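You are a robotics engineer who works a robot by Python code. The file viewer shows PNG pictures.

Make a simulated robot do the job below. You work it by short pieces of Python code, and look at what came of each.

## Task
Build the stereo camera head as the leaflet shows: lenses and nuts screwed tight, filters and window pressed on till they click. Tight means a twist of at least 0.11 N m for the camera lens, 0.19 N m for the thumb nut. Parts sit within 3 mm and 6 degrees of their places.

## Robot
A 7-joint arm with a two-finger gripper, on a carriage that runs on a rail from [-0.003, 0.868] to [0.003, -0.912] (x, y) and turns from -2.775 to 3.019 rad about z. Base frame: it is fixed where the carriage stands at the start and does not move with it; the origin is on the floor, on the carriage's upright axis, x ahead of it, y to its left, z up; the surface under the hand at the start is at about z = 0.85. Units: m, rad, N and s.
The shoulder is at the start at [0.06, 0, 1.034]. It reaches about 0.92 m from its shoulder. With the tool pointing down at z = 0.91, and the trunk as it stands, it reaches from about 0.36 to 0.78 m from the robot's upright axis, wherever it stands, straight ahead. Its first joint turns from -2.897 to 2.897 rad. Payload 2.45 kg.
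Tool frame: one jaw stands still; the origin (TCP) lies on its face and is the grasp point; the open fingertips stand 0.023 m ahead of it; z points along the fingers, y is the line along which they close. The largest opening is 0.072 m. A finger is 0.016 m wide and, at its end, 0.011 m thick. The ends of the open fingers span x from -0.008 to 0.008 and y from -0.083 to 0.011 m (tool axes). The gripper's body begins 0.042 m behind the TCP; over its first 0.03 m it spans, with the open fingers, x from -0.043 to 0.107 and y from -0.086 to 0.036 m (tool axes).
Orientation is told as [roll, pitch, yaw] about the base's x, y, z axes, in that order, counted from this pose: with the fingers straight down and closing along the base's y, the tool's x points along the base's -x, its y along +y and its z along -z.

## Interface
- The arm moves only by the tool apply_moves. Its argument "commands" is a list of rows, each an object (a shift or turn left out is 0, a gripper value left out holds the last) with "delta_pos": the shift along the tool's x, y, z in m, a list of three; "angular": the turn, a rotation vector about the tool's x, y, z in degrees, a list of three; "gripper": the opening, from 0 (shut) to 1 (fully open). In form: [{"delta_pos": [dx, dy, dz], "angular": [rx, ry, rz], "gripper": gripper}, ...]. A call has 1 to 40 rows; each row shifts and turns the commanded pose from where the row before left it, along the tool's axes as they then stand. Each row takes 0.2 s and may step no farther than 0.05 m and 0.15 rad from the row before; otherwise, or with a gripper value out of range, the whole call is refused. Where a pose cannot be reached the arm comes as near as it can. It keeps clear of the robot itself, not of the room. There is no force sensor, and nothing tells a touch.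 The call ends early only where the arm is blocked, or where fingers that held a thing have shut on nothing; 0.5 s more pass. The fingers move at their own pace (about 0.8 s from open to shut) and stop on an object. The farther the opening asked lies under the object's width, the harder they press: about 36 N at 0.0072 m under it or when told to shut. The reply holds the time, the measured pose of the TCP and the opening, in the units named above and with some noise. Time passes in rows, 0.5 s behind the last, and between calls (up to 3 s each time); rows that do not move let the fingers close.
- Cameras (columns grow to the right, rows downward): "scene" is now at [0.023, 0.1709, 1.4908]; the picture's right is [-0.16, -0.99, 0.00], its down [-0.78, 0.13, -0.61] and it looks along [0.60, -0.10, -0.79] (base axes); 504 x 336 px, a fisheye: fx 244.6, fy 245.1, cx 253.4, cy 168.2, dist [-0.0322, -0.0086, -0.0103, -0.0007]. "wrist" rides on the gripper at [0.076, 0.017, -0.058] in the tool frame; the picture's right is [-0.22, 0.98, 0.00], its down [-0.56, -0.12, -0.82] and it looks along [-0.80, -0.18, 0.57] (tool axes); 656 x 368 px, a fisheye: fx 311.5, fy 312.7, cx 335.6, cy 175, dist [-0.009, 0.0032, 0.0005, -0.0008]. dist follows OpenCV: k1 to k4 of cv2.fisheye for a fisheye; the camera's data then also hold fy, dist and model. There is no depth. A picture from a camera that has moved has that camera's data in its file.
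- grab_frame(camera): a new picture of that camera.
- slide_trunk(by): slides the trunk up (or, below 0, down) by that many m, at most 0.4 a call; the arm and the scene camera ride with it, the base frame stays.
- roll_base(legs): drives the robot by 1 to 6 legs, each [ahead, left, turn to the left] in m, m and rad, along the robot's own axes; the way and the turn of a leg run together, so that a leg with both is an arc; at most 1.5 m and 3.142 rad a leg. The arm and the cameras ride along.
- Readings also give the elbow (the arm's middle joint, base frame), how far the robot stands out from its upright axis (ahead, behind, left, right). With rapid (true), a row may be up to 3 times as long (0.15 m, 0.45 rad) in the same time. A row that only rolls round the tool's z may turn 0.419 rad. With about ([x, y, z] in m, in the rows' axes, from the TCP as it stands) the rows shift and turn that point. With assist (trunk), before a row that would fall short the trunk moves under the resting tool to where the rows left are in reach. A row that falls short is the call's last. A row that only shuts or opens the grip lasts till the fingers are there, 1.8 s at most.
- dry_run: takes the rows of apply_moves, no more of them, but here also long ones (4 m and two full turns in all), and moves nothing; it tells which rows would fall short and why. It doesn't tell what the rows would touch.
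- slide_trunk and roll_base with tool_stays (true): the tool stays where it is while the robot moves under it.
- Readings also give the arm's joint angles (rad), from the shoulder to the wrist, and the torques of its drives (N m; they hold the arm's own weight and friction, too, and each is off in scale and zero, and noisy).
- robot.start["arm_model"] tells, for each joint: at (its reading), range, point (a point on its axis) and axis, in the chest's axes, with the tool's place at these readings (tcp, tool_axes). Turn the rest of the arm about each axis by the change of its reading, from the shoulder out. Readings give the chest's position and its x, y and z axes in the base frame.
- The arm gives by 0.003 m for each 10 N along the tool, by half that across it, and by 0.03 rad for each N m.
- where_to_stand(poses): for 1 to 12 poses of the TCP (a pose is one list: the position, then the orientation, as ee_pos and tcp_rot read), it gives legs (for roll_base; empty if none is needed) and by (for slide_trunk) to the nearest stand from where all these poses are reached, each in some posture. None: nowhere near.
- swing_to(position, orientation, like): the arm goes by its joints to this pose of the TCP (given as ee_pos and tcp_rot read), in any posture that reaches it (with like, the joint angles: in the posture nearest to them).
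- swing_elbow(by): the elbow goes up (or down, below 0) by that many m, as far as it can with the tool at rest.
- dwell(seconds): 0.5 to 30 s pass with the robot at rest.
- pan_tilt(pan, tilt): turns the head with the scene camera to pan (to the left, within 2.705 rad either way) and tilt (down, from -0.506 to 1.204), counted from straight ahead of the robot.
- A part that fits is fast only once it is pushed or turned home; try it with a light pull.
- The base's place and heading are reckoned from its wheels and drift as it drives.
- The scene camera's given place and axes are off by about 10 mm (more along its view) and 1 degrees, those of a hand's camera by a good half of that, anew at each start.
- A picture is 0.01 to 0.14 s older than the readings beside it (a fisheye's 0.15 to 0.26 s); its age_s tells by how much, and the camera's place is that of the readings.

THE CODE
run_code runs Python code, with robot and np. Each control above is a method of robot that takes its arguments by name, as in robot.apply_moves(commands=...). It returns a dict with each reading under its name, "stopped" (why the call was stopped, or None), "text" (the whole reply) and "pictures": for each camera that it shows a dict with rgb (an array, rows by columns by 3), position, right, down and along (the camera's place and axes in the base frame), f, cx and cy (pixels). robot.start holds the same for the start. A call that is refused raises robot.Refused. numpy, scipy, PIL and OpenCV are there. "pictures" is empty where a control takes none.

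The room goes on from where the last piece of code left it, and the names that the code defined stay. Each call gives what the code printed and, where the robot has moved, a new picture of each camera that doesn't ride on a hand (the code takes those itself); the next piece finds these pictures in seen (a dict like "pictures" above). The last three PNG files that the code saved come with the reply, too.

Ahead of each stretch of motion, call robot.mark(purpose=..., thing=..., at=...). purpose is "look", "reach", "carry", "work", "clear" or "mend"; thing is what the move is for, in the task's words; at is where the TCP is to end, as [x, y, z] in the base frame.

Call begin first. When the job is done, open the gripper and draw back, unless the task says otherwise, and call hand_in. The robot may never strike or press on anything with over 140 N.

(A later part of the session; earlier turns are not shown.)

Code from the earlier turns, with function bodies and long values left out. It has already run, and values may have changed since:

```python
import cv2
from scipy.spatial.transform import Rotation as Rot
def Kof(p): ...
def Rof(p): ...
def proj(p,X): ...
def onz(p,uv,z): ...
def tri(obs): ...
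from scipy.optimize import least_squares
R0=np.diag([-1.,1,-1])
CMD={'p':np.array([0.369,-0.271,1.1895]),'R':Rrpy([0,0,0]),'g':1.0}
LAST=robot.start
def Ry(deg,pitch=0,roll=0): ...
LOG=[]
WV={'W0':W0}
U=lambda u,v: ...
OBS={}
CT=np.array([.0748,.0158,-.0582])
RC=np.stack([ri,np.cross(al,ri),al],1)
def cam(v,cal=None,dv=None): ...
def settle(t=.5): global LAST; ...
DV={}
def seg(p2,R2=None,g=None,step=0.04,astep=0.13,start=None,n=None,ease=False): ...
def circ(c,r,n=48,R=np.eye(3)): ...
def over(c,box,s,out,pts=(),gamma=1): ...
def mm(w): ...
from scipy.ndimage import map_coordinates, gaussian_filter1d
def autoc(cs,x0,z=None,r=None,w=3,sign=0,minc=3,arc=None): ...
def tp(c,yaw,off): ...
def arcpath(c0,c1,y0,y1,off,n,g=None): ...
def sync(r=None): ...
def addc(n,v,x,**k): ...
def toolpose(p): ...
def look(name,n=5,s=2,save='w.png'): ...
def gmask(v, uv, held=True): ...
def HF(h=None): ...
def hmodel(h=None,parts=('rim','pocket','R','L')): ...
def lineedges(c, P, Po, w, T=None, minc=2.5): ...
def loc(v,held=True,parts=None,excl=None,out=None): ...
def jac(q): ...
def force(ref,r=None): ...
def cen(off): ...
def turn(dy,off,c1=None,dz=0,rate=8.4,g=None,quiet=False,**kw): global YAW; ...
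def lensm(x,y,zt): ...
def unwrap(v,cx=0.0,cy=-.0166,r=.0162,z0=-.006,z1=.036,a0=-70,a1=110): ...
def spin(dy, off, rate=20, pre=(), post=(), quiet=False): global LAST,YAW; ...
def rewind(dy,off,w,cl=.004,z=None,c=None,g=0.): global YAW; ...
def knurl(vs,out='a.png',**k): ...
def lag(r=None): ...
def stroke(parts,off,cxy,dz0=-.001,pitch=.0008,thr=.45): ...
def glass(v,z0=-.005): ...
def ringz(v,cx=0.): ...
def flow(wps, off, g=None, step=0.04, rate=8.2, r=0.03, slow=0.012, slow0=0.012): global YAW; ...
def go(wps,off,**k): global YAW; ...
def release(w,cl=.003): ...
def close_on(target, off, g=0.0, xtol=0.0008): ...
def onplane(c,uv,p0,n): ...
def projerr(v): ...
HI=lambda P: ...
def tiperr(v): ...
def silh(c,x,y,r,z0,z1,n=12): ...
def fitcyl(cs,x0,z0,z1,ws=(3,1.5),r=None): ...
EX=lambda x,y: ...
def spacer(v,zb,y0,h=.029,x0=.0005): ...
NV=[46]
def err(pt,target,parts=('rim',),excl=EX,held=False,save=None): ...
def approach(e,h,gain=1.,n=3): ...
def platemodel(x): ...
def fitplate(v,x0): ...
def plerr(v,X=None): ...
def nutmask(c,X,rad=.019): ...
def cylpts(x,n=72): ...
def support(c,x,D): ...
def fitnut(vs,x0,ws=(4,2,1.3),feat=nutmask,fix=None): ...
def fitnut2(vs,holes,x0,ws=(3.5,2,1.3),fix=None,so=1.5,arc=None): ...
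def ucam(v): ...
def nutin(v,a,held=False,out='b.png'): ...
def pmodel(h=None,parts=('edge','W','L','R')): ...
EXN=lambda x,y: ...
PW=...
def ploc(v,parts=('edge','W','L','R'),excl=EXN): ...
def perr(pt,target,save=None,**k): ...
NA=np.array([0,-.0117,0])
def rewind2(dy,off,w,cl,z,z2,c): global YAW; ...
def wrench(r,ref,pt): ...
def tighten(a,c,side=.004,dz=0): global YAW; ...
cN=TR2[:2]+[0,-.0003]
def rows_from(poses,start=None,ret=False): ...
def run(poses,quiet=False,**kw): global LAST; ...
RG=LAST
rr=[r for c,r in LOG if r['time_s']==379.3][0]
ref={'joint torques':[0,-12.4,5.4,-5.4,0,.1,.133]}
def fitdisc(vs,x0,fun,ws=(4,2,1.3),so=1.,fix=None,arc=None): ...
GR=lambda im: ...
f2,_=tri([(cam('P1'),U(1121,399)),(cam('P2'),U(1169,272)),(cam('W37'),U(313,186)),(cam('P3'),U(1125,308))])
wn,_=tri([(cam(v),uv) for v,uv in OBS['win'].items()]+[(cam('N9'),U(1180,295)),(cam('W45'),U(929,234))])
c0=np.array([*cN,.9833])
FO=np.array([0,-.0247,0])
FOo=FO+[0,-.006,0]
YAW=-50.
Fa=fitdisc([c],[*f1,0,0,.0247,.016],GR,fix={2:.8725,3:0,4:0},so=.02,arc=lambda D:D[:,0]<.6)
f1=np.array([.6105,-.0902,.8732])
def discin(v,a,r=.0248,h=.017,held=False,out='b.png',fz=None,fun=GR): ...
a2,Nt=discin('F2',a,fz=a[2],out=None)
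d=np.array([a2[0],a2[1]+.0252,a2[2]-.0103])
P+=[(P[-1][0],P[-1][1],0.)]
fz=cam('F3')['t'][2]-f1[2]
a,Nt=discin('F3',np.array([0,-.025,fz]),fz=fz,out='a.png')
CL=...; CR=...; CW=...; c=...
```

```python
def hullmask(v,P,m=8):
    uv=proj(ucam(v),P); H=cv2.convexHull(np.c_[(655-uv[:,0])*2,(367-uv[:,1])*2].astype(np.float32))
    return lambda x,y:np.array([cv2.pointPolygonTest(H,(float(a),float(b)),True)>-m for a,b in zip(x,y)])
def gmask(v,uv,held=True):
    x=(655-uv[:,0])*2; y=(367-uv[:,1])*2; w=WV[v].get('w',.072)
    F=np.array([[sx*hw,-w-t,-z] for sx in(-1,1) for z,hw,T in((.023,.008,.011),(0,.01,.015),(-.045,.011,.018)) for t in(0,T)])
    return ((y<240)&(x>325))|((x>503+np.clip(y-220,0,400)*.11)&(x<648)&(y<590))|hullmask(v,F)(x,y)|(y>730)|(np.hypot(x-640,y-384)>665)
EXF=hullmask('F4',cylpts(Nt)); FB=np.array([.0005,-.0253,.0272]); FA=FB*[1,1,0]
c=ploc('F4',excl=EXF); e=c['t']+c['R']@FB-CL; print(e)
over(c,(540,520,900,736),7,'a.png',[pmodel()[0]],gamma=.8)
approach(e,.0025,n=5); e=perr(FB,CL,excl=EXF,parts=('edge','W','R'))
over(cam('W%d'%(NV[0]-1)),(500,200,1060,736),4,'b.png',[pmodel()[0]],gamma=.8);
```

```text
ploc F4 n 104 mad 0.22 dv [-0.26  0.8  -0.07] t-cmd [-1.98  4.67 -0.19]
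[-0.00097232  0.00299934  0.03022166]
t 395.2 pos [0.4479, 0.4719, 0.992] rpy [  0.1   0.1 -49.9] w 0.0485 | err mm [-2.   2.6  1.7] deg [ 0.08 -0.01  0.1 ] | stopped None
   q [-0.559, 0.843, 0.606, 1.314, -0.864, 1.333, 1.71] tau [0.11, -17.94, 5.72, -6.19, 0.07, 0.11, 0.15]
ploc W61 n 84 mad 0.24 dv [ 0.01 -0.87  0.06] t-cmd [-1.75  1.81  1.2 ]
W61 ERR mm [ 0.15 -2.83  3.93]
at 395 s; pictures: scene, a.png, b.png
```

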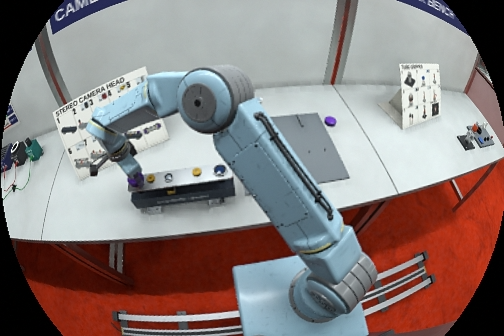

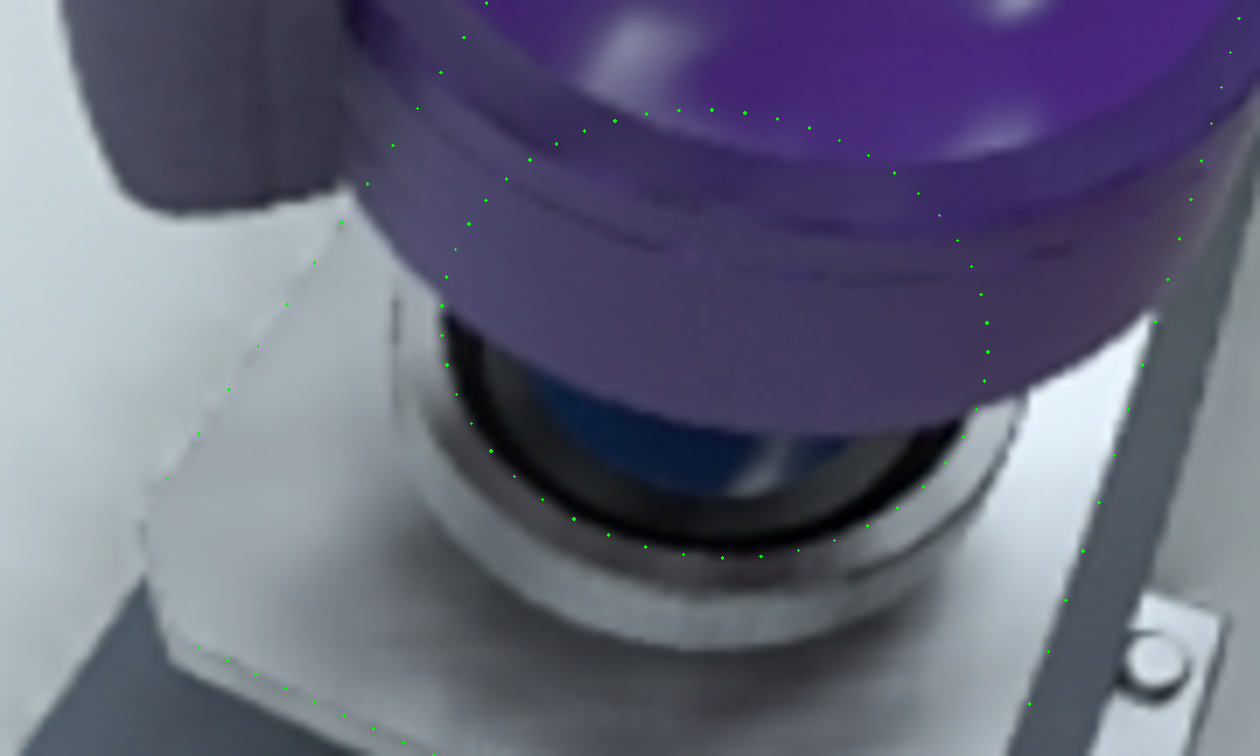

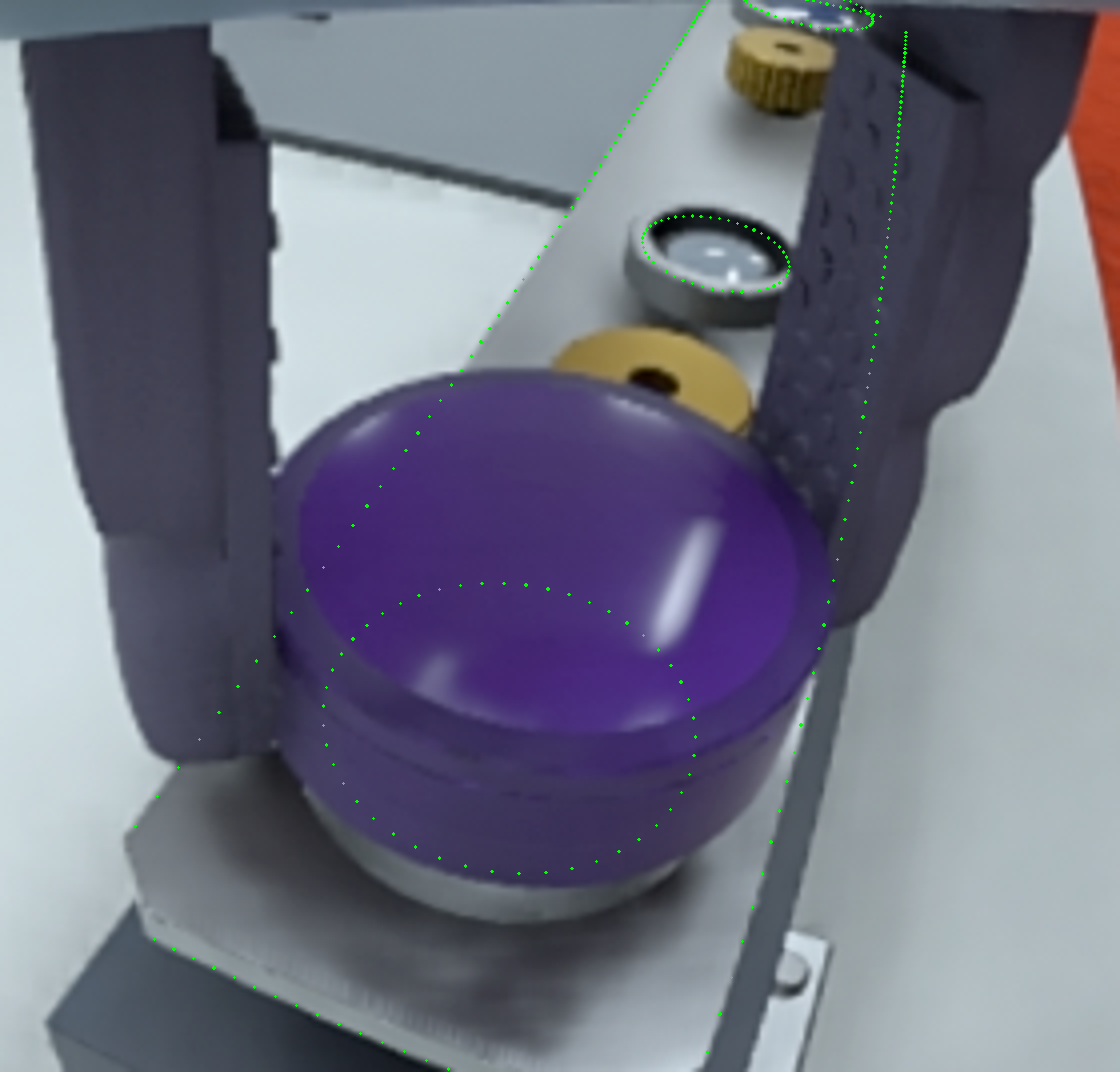

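```python
def ploc(v,parts=('edge','W','L','R'),excl=EXN):
    P,Po=pmodel(parts=parts); best=None
    u0=proj(cam(v,dv=np.zeros(6)),P); vis=~gmask(v,u0,False)&~excl((655-u0[:,0])*2,(367-u0[:,1])*2)&(u0[:,0]>3)&(u0[:,0]<652); P,Po=P[vis],Po[vis]
    for init in [(0,0,0),(0,.0012,0),(0,-.0012,0),(.001,0,0),(-.001,0,0)]:
        dv=np.r_[init,0,0,0.]
        for w in (1.8,1.3):
            uv,n,ok=lineedges(cam(v,dv=dv),P,Po,w,minc=1.5)
            def f(d):
                e=((proj(cam(v,dv=d),P)-uv)*n).sum(1)[ok]; e=np.sign(e)*.35*np.sqrt(np.log1p((e/.35)**2))
                return np.r_[e/.7,d[:3]/.0005,d[3:]/.0007]
            s=least_squares(f,dv,x_scale=1e-3); dv=s.x
        cost=s.cost+.35*(~ok).sum()
        if best is None or cost<best[0]: best=(cost,dv,ok.sum(),np.median(abs(s.fun[:-6])))
    DV[v]=best[1]; c=cam(v); print('ploc',v,'n',best[2],len(P),'mad',round(float(best[3]),2),'dv',np.round(best[1][:3]*1e3,2),'t-cmd',np.round((c['t']-WV[v]['cmd']['p'])*1e3,2)); return c
c=ploc('F4',excl=EXF); print(c['t']+c['R']@FB-CL)
c=ploc('W61',excl=EXF,parts=('edge','W')); e=c['t']+c['R']@FB-CL; print(e)
over(c,(500,200,1060,736),4,'b.png',[pmodel()[0],hmodel(parts=['rim'])[0],circ([*CL[:2],PW[3]],.0205)],gamma=.8);
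```

```text
ploc F4 n 96 104 mad 0.19 dv [-0.08  0.56 -0.12] t-cmd [-1.8   4.43 -0.24]
[-0.00079589  0.00276445  0.03017057]
ploc W61 n 86 87 mad 0.22 dv [ 0.01 -0.86 -0.07] t-cmd [-1.75  1.82  1.07]
[ 0.00016294 -0.00281785  0.00380016]
at 395 s; pictures: b.png
```

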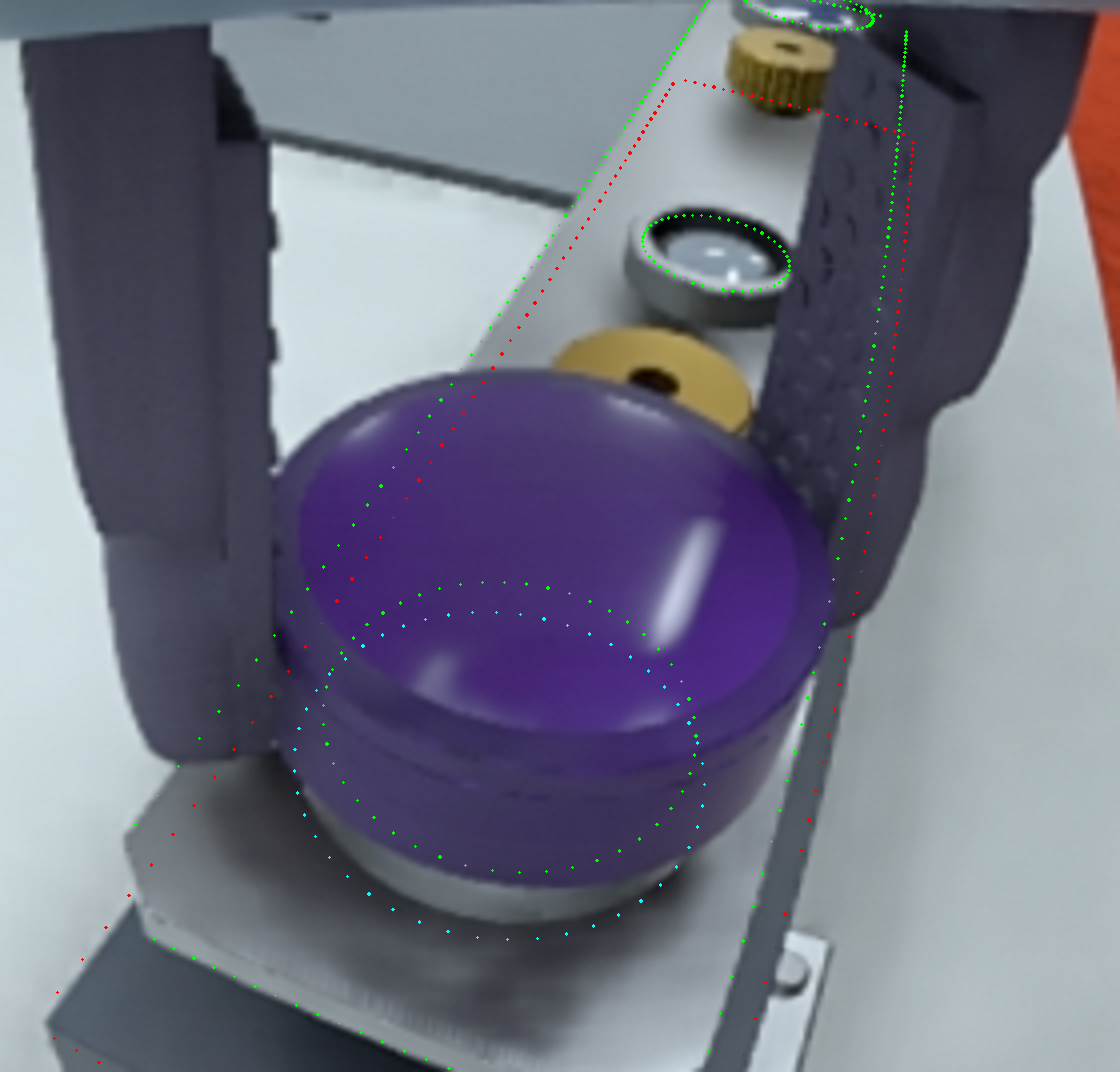

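```python
import inspect
print(PW, FB, CL, CR, CW)
p=look('G1',n=7)
```

```text
[0.42884834 0.33309216 0.00420596 0.95318432 0.01193038 0.01786476
 0.00723075] [ 0.0005 -0.0253  0.0272] [0.42832259 0.45809105 0.96041506] [0.42937408 0.20809327 0.96041506] [0.42874319 0.35809194 0.96041506]
at 395 s; pictures: w.png
```

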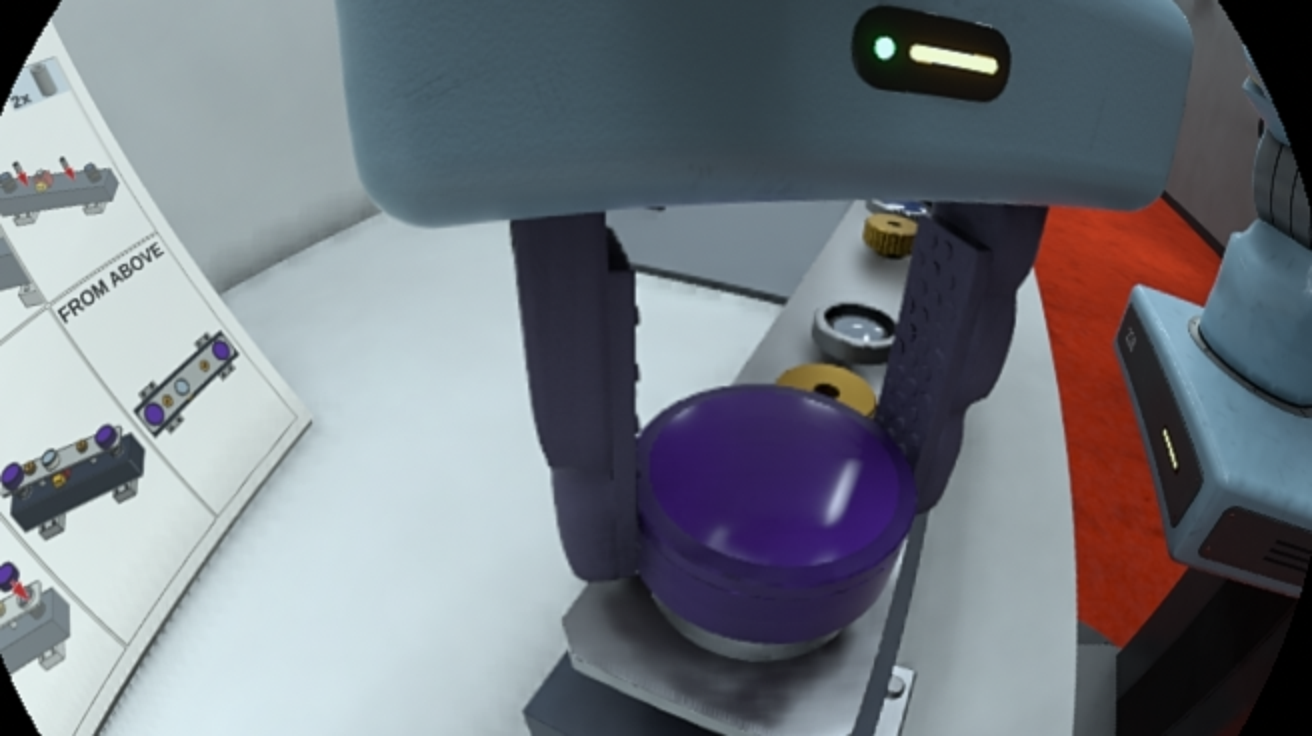

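```python
c=cam('G1',dv=np.zeros(6))
fb=c['t']+c['R']@FB; print(fb, (fb-CL)*1e3)
a=np.arange(72)*np.pi/36
ring=lambda ce,r: np.array(ce)+np.c_[r*np.cos(a),r*np.sin(a),0*a]
P,Po=pmodel()
f=over(c,(520,440,960,736),6,'a.png',[ring([*CL[:2],PW[3]],.0205),ring(fb,.02485),P],gamma=.7)
f2=over(c,(700,180,1000,420),7,'b.png',[ring([*CW[:2],PW[3]],.0145),ring(fb+[0,0,.017],.02485),P],gamma=.7)
```

```text
[0.42846844 0.45613487 0.96428199] [ 0.14584868 -1.95618427  3.86692512]
at 395 s; pictures: a.png, b.png
```

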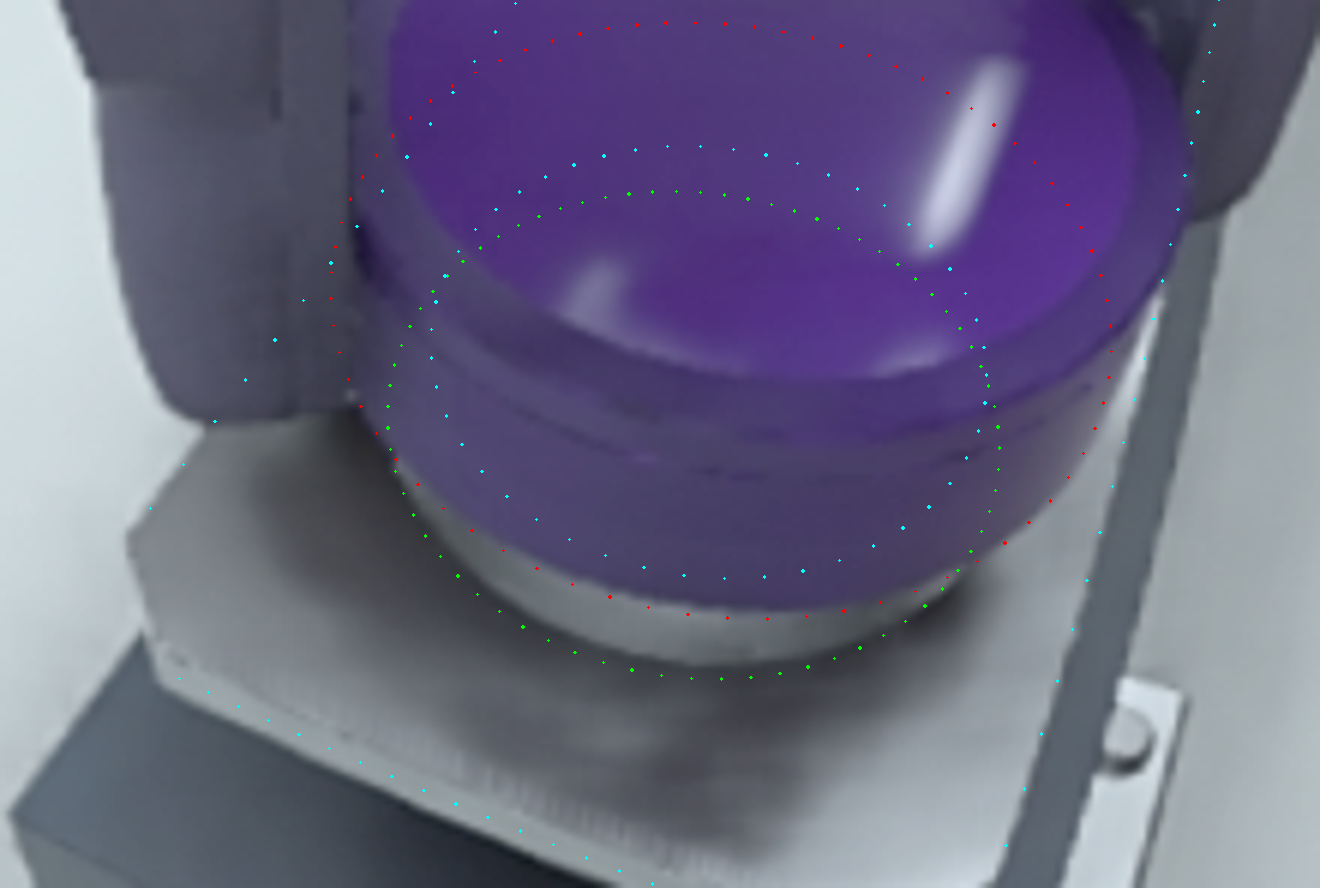

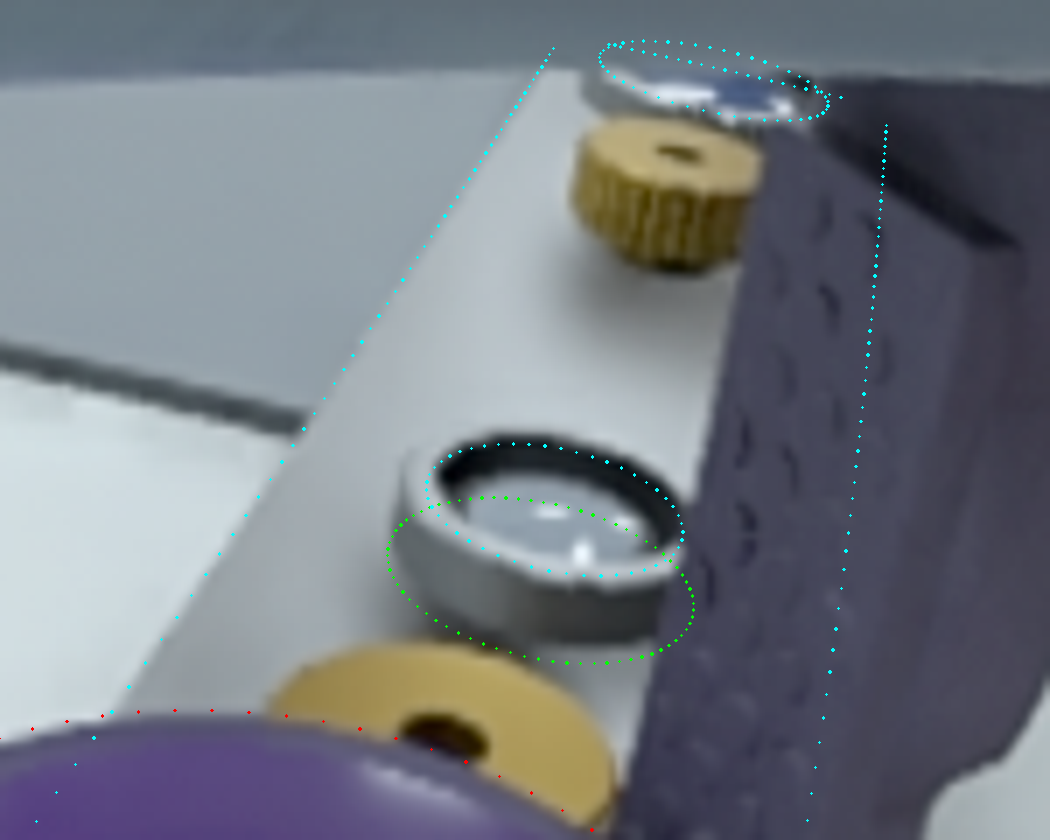

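```python
cb=[f(*q) for q in [(420,500),(470,570),(530,615),(600,648),(700,665),(780,661),(860,640),(930,600)]]
ee_=[f(*q) for q in [(170,655),(260,698),(350,740),(480,797),(600,845)]]
le=[f(*q) for q in [(130,535),(170,480),(205,432)]]+[f2(*q) for q in [(120,700),(240,520),(400,290),(535,78)]]
re=[f(*q) for q in [(1165,285),(1120,445),(1060,670),(1005,855)]]
wc=[f2(*q) for q in [(432,480),(460,442),(530,433),(600,450),(660,490),(683,530),(660,565),(600,574),(530,560),(470,527)]]
def res(d):
    c=cam('G1',dv=np.r_[d[:3],0,0,0]); r=[]
    for u in cb: r.append(np.linalg.norm(onz(c,u,PW[3])[:2]-CL[:2])-d[3])
    for u in ee_: r.append(onz(c,u,PW[3])[1]-(PW[1]+.1578))
    for u in le: q=onz(c,u,PW[3]); r.append((q[0]+(q[1]-PW[1])*PW[2]-PW[0]-.028)*(1 if q[1]>.4 else .4))
    for u in re: q=onz(c,u,PW[3]); r.append(q[0]+(q[1]-PW[1])*PW[2]-PW[0]+.028)
    for u in wc: r.append((np.linalg.norm(onz(c,u,CW[2])[:2]-CW[:2])-.012)*.5)
    r.append((d[3]-.0205)*2); r.append(d[2]*.5)
    return np.array(r)*1e3
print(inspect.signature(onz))
try: s=least_squares(res,[0,0,0,.0205],x_scale=1e-3)
except TypeError:
    _onz=onz; raise
print(s.x*1e3, s.fun.round(1)); print('err',(fb+s.x[:3]-CL)*1e3)
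```

```text
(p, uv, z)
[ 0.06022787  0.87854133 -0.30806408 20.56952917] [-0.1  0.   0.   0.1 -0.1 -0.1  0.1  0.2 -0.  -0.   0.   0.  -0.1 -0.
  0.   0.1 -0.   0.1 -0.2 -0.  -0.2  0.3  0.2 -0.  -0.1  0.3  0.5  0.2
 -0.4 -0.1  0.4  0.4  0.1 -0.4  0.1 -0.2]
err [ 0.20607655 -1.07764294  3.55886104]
at 395 s; pictures: none, as the robot has not moved
```

```python
REF=LAST
robot.mark(purpose='carry',thing='filter onto the left collar',at=[0.4479,0.4729,0.986])
e=fb+s.x[:3]-CL
p=CMD['p'].copy(); R=CMD['R']
run([(p+[-.0002,.0011,-.0015],R,None),(p+[-.0002,.0011,-.003],R,None),(p+[-.0002,.0011,-.0048],R,None)],quiet=True); settle(); print(force(REF))
look('G2')
```

```text
t 396.6 pos [0.4487, 0.4728, 0.9861] rpy [  0.1   0.1 -49.9] w 0.0485 | err mm [-1.1  2.3  0.6] deg [ 0.08 -0.01  0.1 ] | stopped None
   q [-0.56, 0.85, 0.604, 1.314, -0.864, 1.326, 1.714] tau [0.05, -17.69, 5.58, -5.93, 0.0, 0.12, 0.14]
[ 0.1 -0.2 -0.6]
at 397 s; pictures: scene, w.png
```

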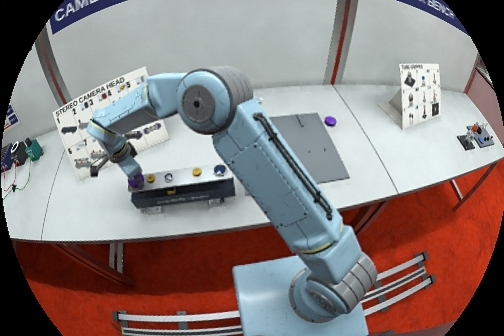

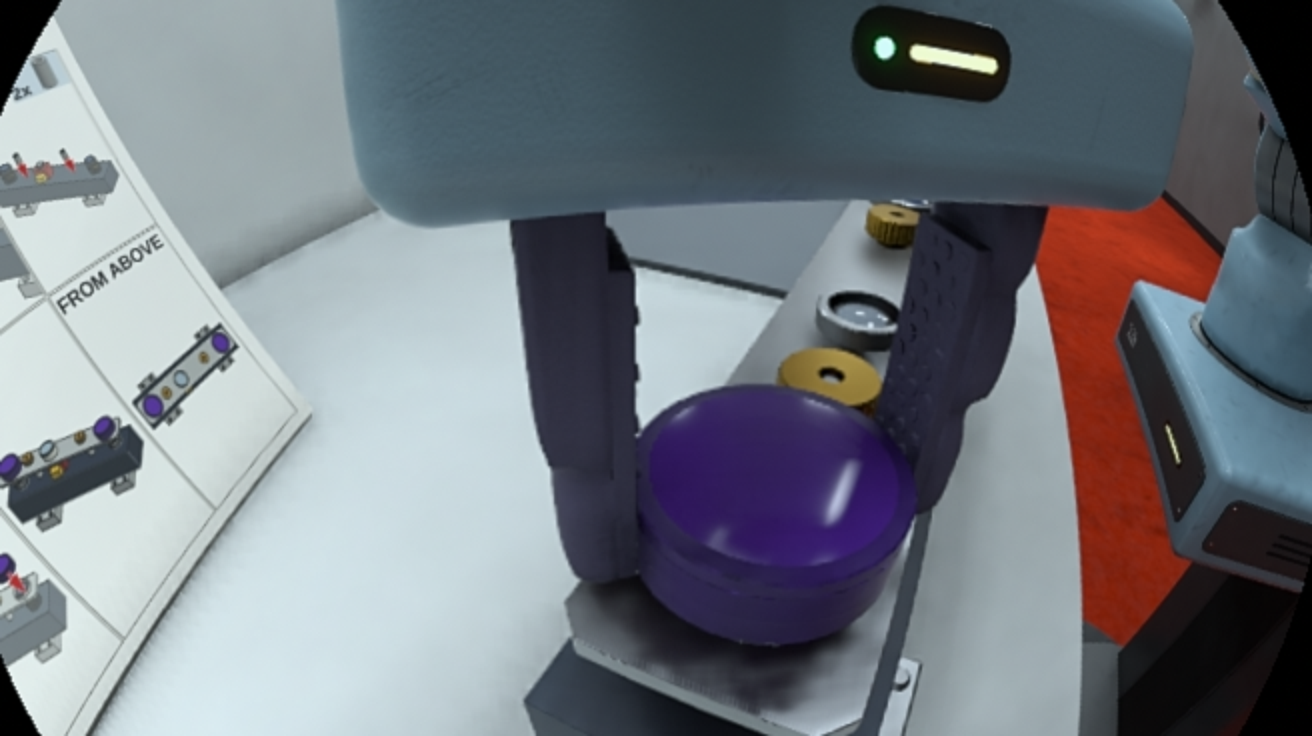

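```python
robot.mark(purpose='work',thing='press the filter on till it clicks',at=[0.4487,0.4728,0.981])
REF=LAST
def tz(z,n=2):
    p=CMD['p'].copy(); p[2]=z; run(seg(p,n=n),quiet=True); print('cmd',round(z,4),'ee',LAST['ee_pos'],np.degrees(LAST['tcp_rot']).round(1),'w',LAST['grip_width'],'F',force(REF))
tz(.978,3)
tz(.975)
look('G3')
```

```text
cmd 0.978 ee [0.4473, 0.4721, 0.9802] [  0.1   0.1 -49.9] w 0.0485 F [ 0.5  1.1 -3.2]
cmd 0.975 ee [0.4473, 0.4722, 0.9801] [ -0.1   0.1 -49.9] w 0.0485 F [-0.5 -0.1 -7.1]
at 398 s; pictures: scene, w.png
```

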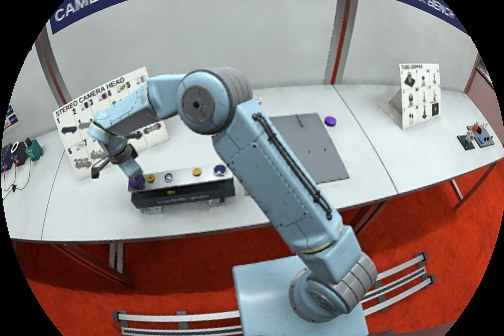

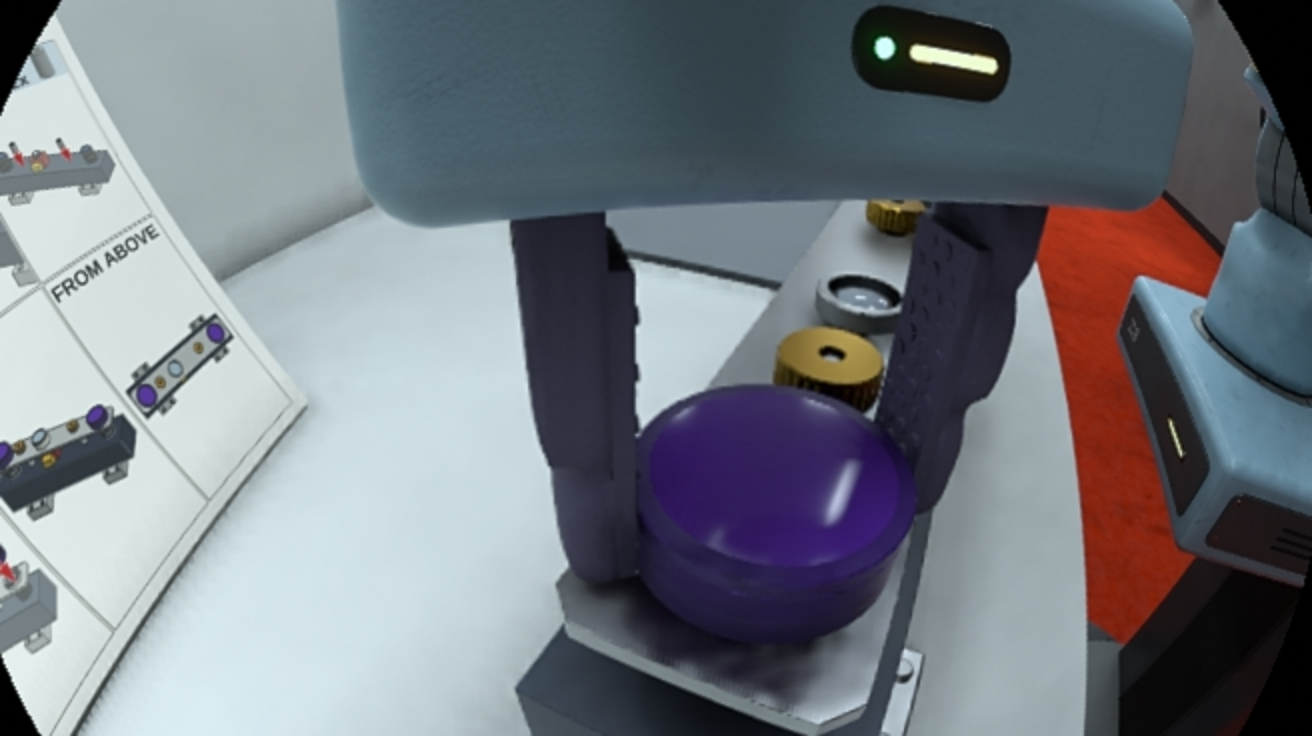

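```python
tz(.9705)
settle(); print(force(REF)); print(LAST['text'][:600])
look('G4')
```

```text
cmd 0.9705 ee [0.4472, 0.472, 0.9803] [  0.1   0.1 -49.9] w 0.0485 F [ -1.3  -0.5 -11.7]
t 399.1 pos [0.4472, 0.472, 0.9803] rpy [ -0.1   0.  -50. ] w 0.0485 | err mm [-2.6  1.5  9.8] deg [-0.07  0.09  0.04] | stopped None
   q [-0.562, 0.859, 0.599, 1.321, -0.862, 1.309, 1.723] tau [-0.74, -11.51, 3.66, -2.1, 0.34, -0.03, 0.2]
[ -0.8   0.8 -12.3]
time_s: 399.1
ee_pos: [0.4472, 0.472, 0.9803]
tcp_rot: [-0.002, 0.0, -0.872]
grip_width: 0.0485
joint angles: [-0.562, 0.859, 0.599, 1.321, -0.862, 1.309, 1.723]
joint torques: [-0.74, -11.51, 3.66, -2.1, 0.34, -0.03, 0.2]
elbow: [0.3292, 0.1937, 1.278]
trunk travel left (down, up): [-0.517, 0.073]
robot x, y, heading: [-0.0, -0.0018, -0.001]
stands out: [0.513, 0.228, 1.079, 1.122]
chest position: [-0.0009, -0.0008, 1.0344]
chest axes: [[1.0, 0.0, 0.0004], [0.0, 1.0, 0.0006], [-0.0004, -0.0006, 1.0]]
head pan, tilt: [-0.162, 0.911]
at 399 s; pictures: scene, w.png
```

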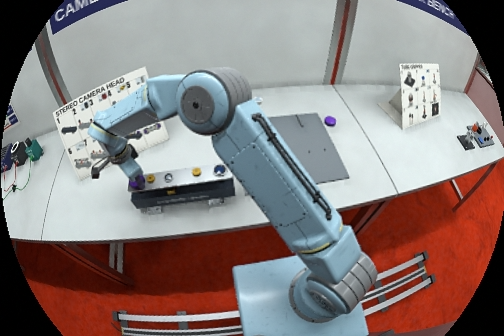

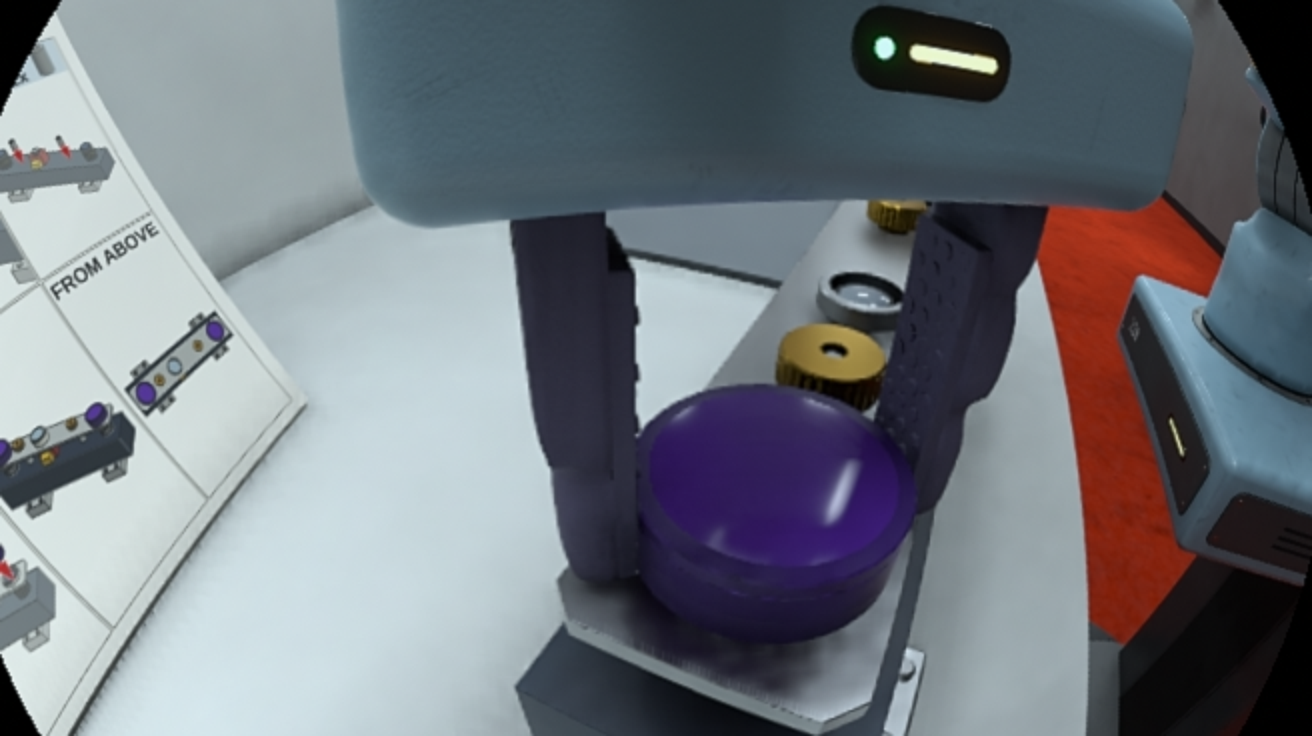

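```python
for v,o in(('G3','a.png'),('G4','b.png')):
    c=cam(v,dv=np.r_[0,.0009,-.0003,0,0,0])
    fb=c['t']+c['R']@FB; print(fb, (fb-CL)*1e3)
    f=over(c,(500,240,960,736),4.5,o,[ring(fb,.02485),P],gamma=.7)
```

```text
[0.42856547 0.45748358 0.95350315] [ 0.24288181 -0.60747064 -6.9119169 ]
[0.42850855 0.45766586 0.95215657] [ 0.18595445 -0.4251911  -8.25849925]
at 399 s; pictures: a.png, b.png
```

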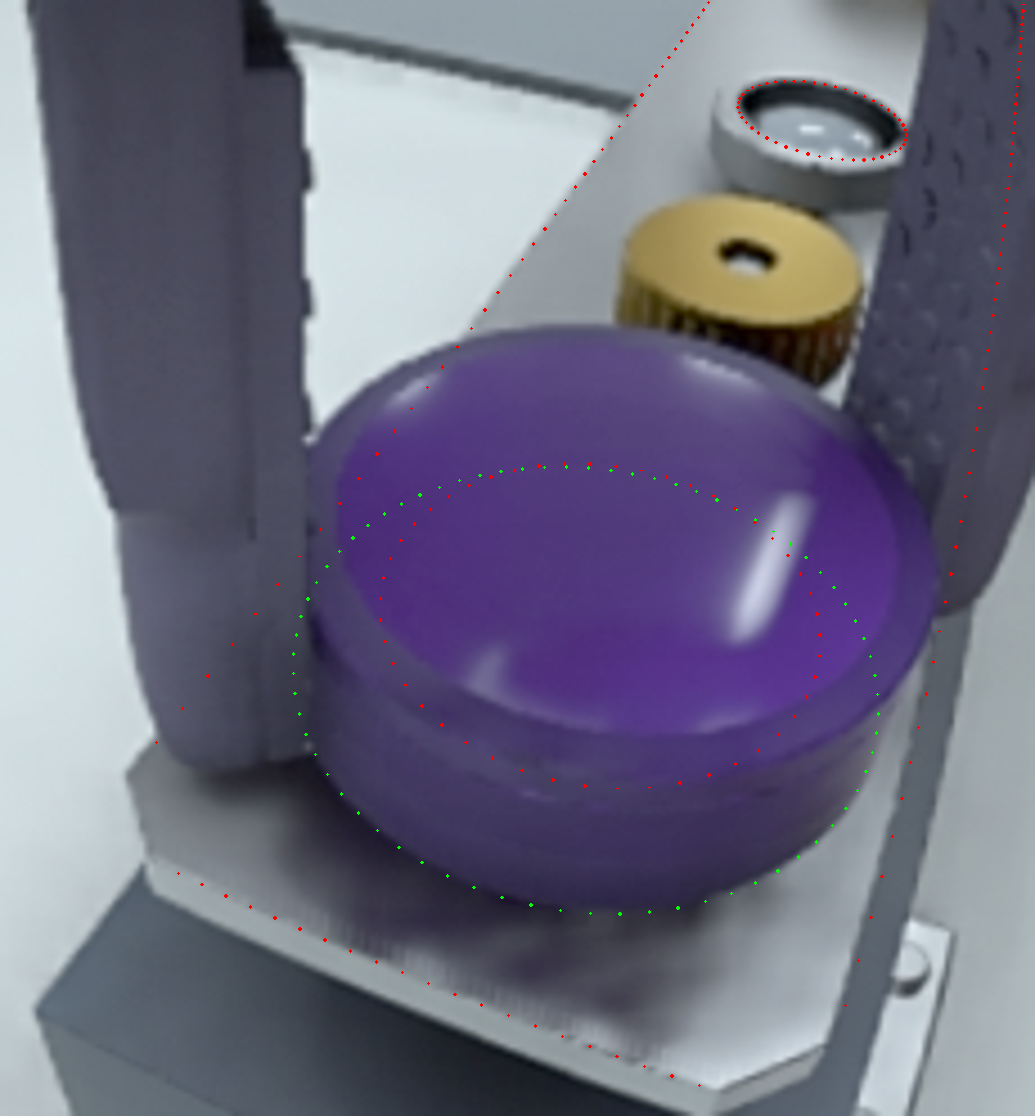

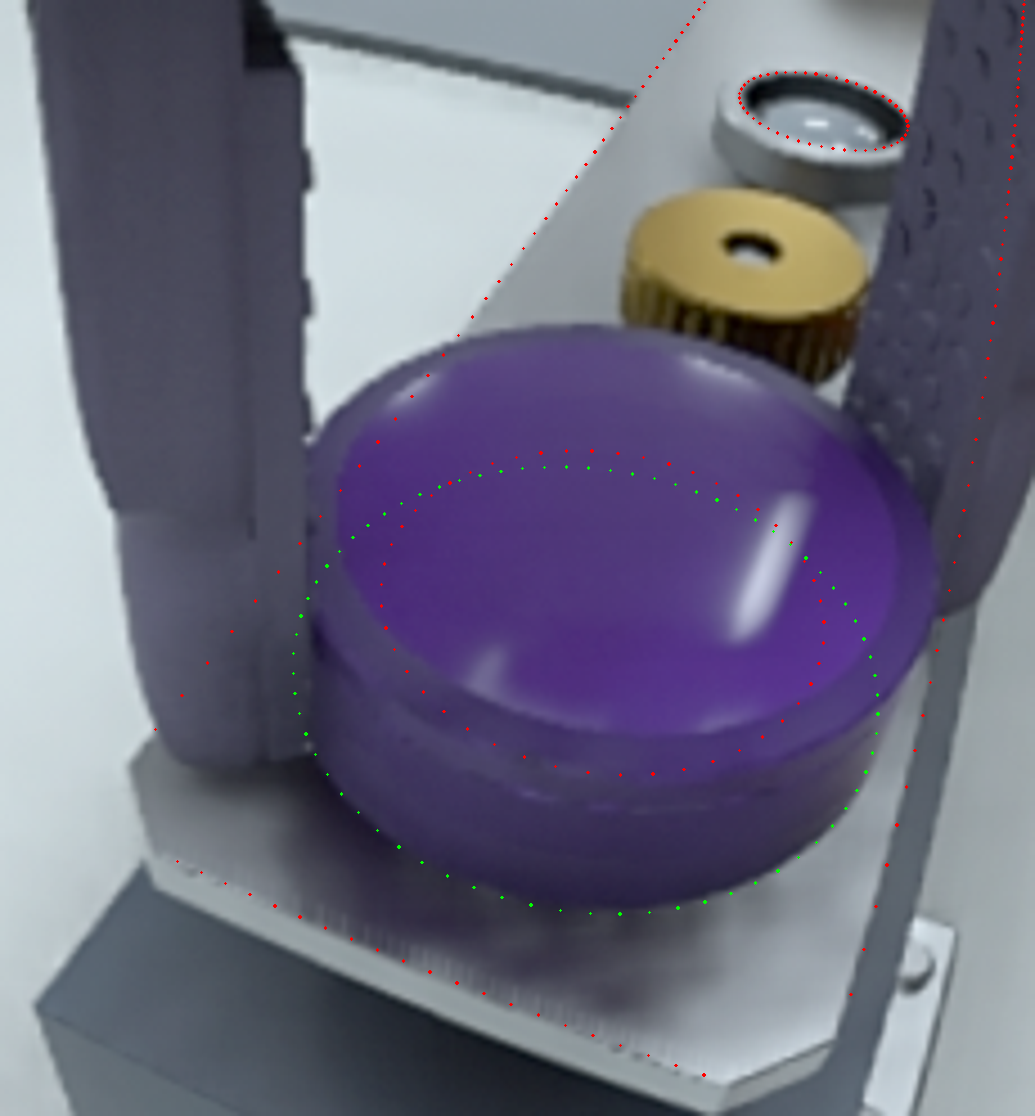

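```python
tz(.9645)
look('G5',save=None)
robot.mark(purpose='work',thing='light pull on the filter to check it',at=[0.4473,0.472,0.9845])
tz(.9848,3); settle(); print(force(REF))
look('G6')
for v in('G4','G5','G6'):
    c=cam(v,dv=np.r_[0,.0009,-.0003,0,0,0]); fb=c['t']+c['R']@FB; print(v,fb, (fb-CL)*1e3)
```

```text
cmd 0.9645 ee [0.4472, 0.472, 0.9802] [ -0.1   0.1 -50. ] w 0.0485 F [ -0.    1.1 -21.6]
cmd 0.9848 ee [0.4483, 0.4732, 0.9864] [  0.    0.1 -50. ] w 0.0485 F [ 0.  -0.4  0.2]
t 401.4 pos [0.4483, 0.473, 0.9864] rpy [  0.    0.1 -50. ] w 0.0485 | err mm [-1.5  2.5  1.6] deg [ 0.04  0.04 -0.02] | stopped None
   q [-0.564, 0.846, 0.593, 1.319, -0.855, 1.321, 1.712] tau [0.06, -17.12, 5.59, -6.39, 0.1, 0.06, 0.14]
[ 0.2  0.7 -0.3]
G4 [0.42850855 0.45766586 0.95215657] [ 0.18595445 -0.4251911  -8.25849925]
G5 [0.42851674 0.45768476 0.95210437] [ 0.19415014 -0.4062968  -8.3106938 ]
G6 [0.42910572 0.4581945  0.95875684] [ 0.78312407  0.10344046 -1.65822766]
at 401 s; pictures: scene, w.png
```

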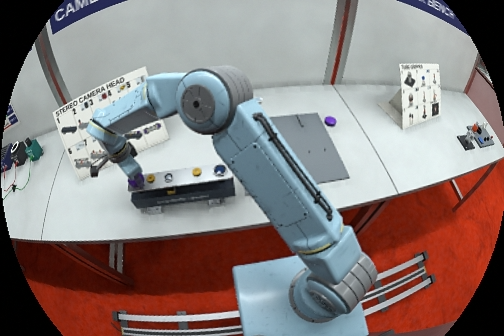

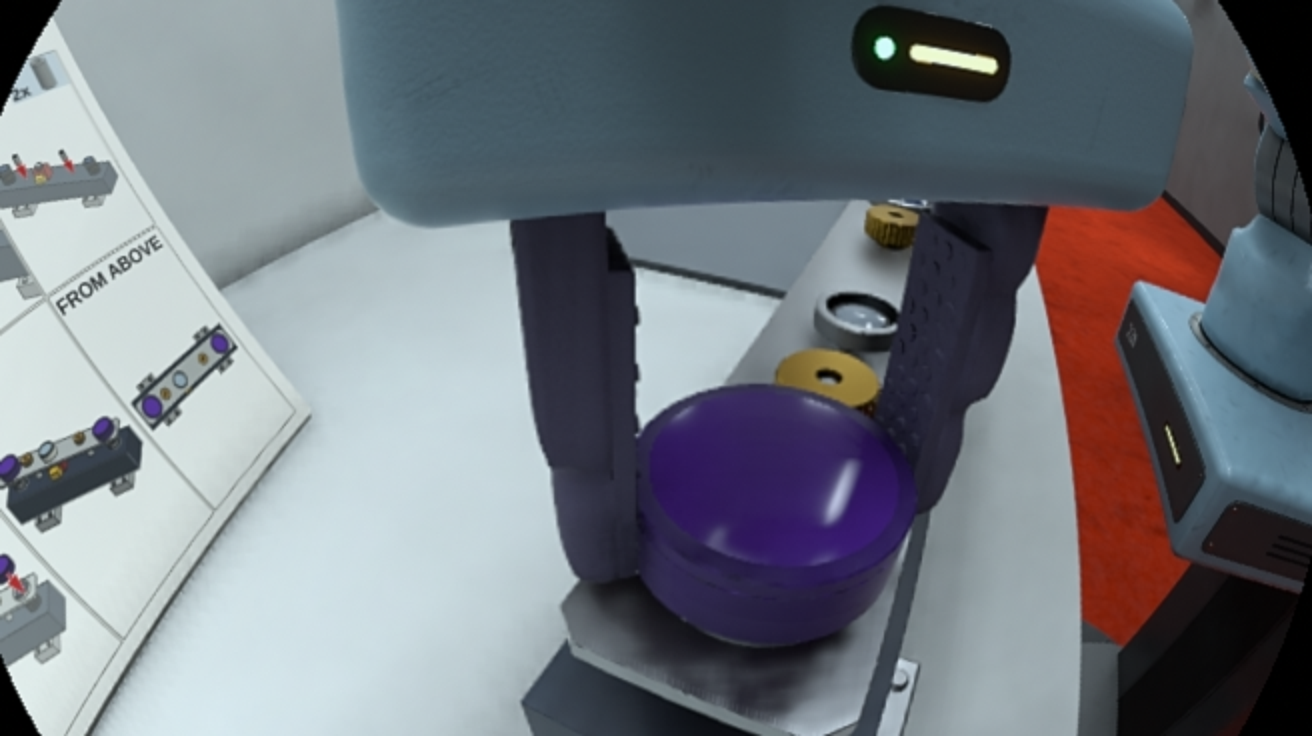

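```python
def shift(a,b,box):
    x0,y0,x1,y1=[v//2 for v in box]
    A=cv2.cvtColor(np.ascontiguousarray(WV[a]['rgb'][::-1,::-1]),cv2.COLOR_RGB2GRAY).astype(np.float32); B=cv2.cvtColor(np.ascontiguousarray(WV[b]['rgb'][::-1,::-1]),cv2.COLOR_RGB2GRAY).astype(np.float32)
    T=A[y0:y1,x0:x1]; m=cv2.matchTemplate(B[y0-20:y1+20,x0-20:x1+20],T,cv2.TM_CCOEFF_NORMED); j=np.unravel_index(m.argmax(),m.shape)
    W=np.array([[1,0,x0-20+j[1]],[0,1,y0-20+j[0]]],np.float32)
    _,W=cv2.findTransformECC(T,B,W,cv2.MOTION_TRANSLATION,(3,100,1e-5),None,1)
    return (W[:,2]-[x0,y0]).round(2)
for v in('G1','G2','G3','G4','G5','G6'):
    p=WV[v]; R=Rot.from_matrix(Rof(p)@RC.T).as_matrix(); t=p['position']-R@CT
    print(v,t.round(4),p['ee'],'collar',shift('G4',v,(810,266,890,322)),'leaflet',shift('G4',v,(130,310,240,430)),'filter',shift('G4',v,(680,440,900,600)))
```

```text
G1 [0.4485 0.4721 0.991 ] [0.4479 0.4719 0.992 ] collar [-2.73 16.14] leaflet [ 3.69 10.1 ] filter [-0.25  0.1 ]
G2 [0.4495 0.4746 0.9873] [0.4487 0.4728 0.9861] collar [-0.92  9.76] leaflet [3.26 6.18] filter [-0.1   0.17]
G3 [0.4493 0.4728 0.9818] [0.4473 0.4722 0.9801] collar [-0.9   1.41] leaflet [0.39 1.12] filter [-0.09  0.2 ]
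G4 [0.4493 0.4734 0.9789] [0.4472 0.472  0.9803] collar [0. 0.] leaflet [0. 0.] filter [0. 0.]
G5 [0.4494 0.4734 0.9789] [0.4472 0.472  0.9802] collar [0.06 0.02] leaflet [-0.04 -0.16] filter [ 0.06 -0.01]
G6 [0.4493 0.4734 0.9861] [0.4483 0.473  0.9864] collar [-1.72 10.29] leaflet [2.79 6.54] filter [-0.32  0.06]
at 401 s; pictures: none, as the robot has not moved
```

```python
robot.mark(purpose='work',thing='lift the filter clear and press it home again',at=[0.4473,0.472,0.980])
p=CMD['p'].copy(); R=CMD['R']
Z=lambda z:(np.r_[p[:2],z],R,None)
run([Z(z) for z in(.990,.995,.995,.990,.985,.981,.978,.976)],quiet=True); settle(); print(force(REF))
look('G7'); print('collar',shift('G4','G7',(810,266,890,322)),'filter',shift('G4','G7',(680,440,900,600)))
```

```text
t 403.6 pos [0.4481, 0.4731, 0.9815] rpy [ -0.1   0.1 -50. ] w 0.0485 | err mm [-1.7  2.6  5.5] deg [ 0.01  0.08 -0.02] | stopped None
   q [-0.569, 0.853, 0.585, 1.323, -0.848, 1.307, 1.716] tau [0.11, -15.41, 4.54, -4.49, 0.05, 0.07, 0.11]
[ 0.1 -0.2 -4.6]
collar [-0.92  1.34] filter [-0.19  0.04]
at 404 s; pictures: scene, w.png
```

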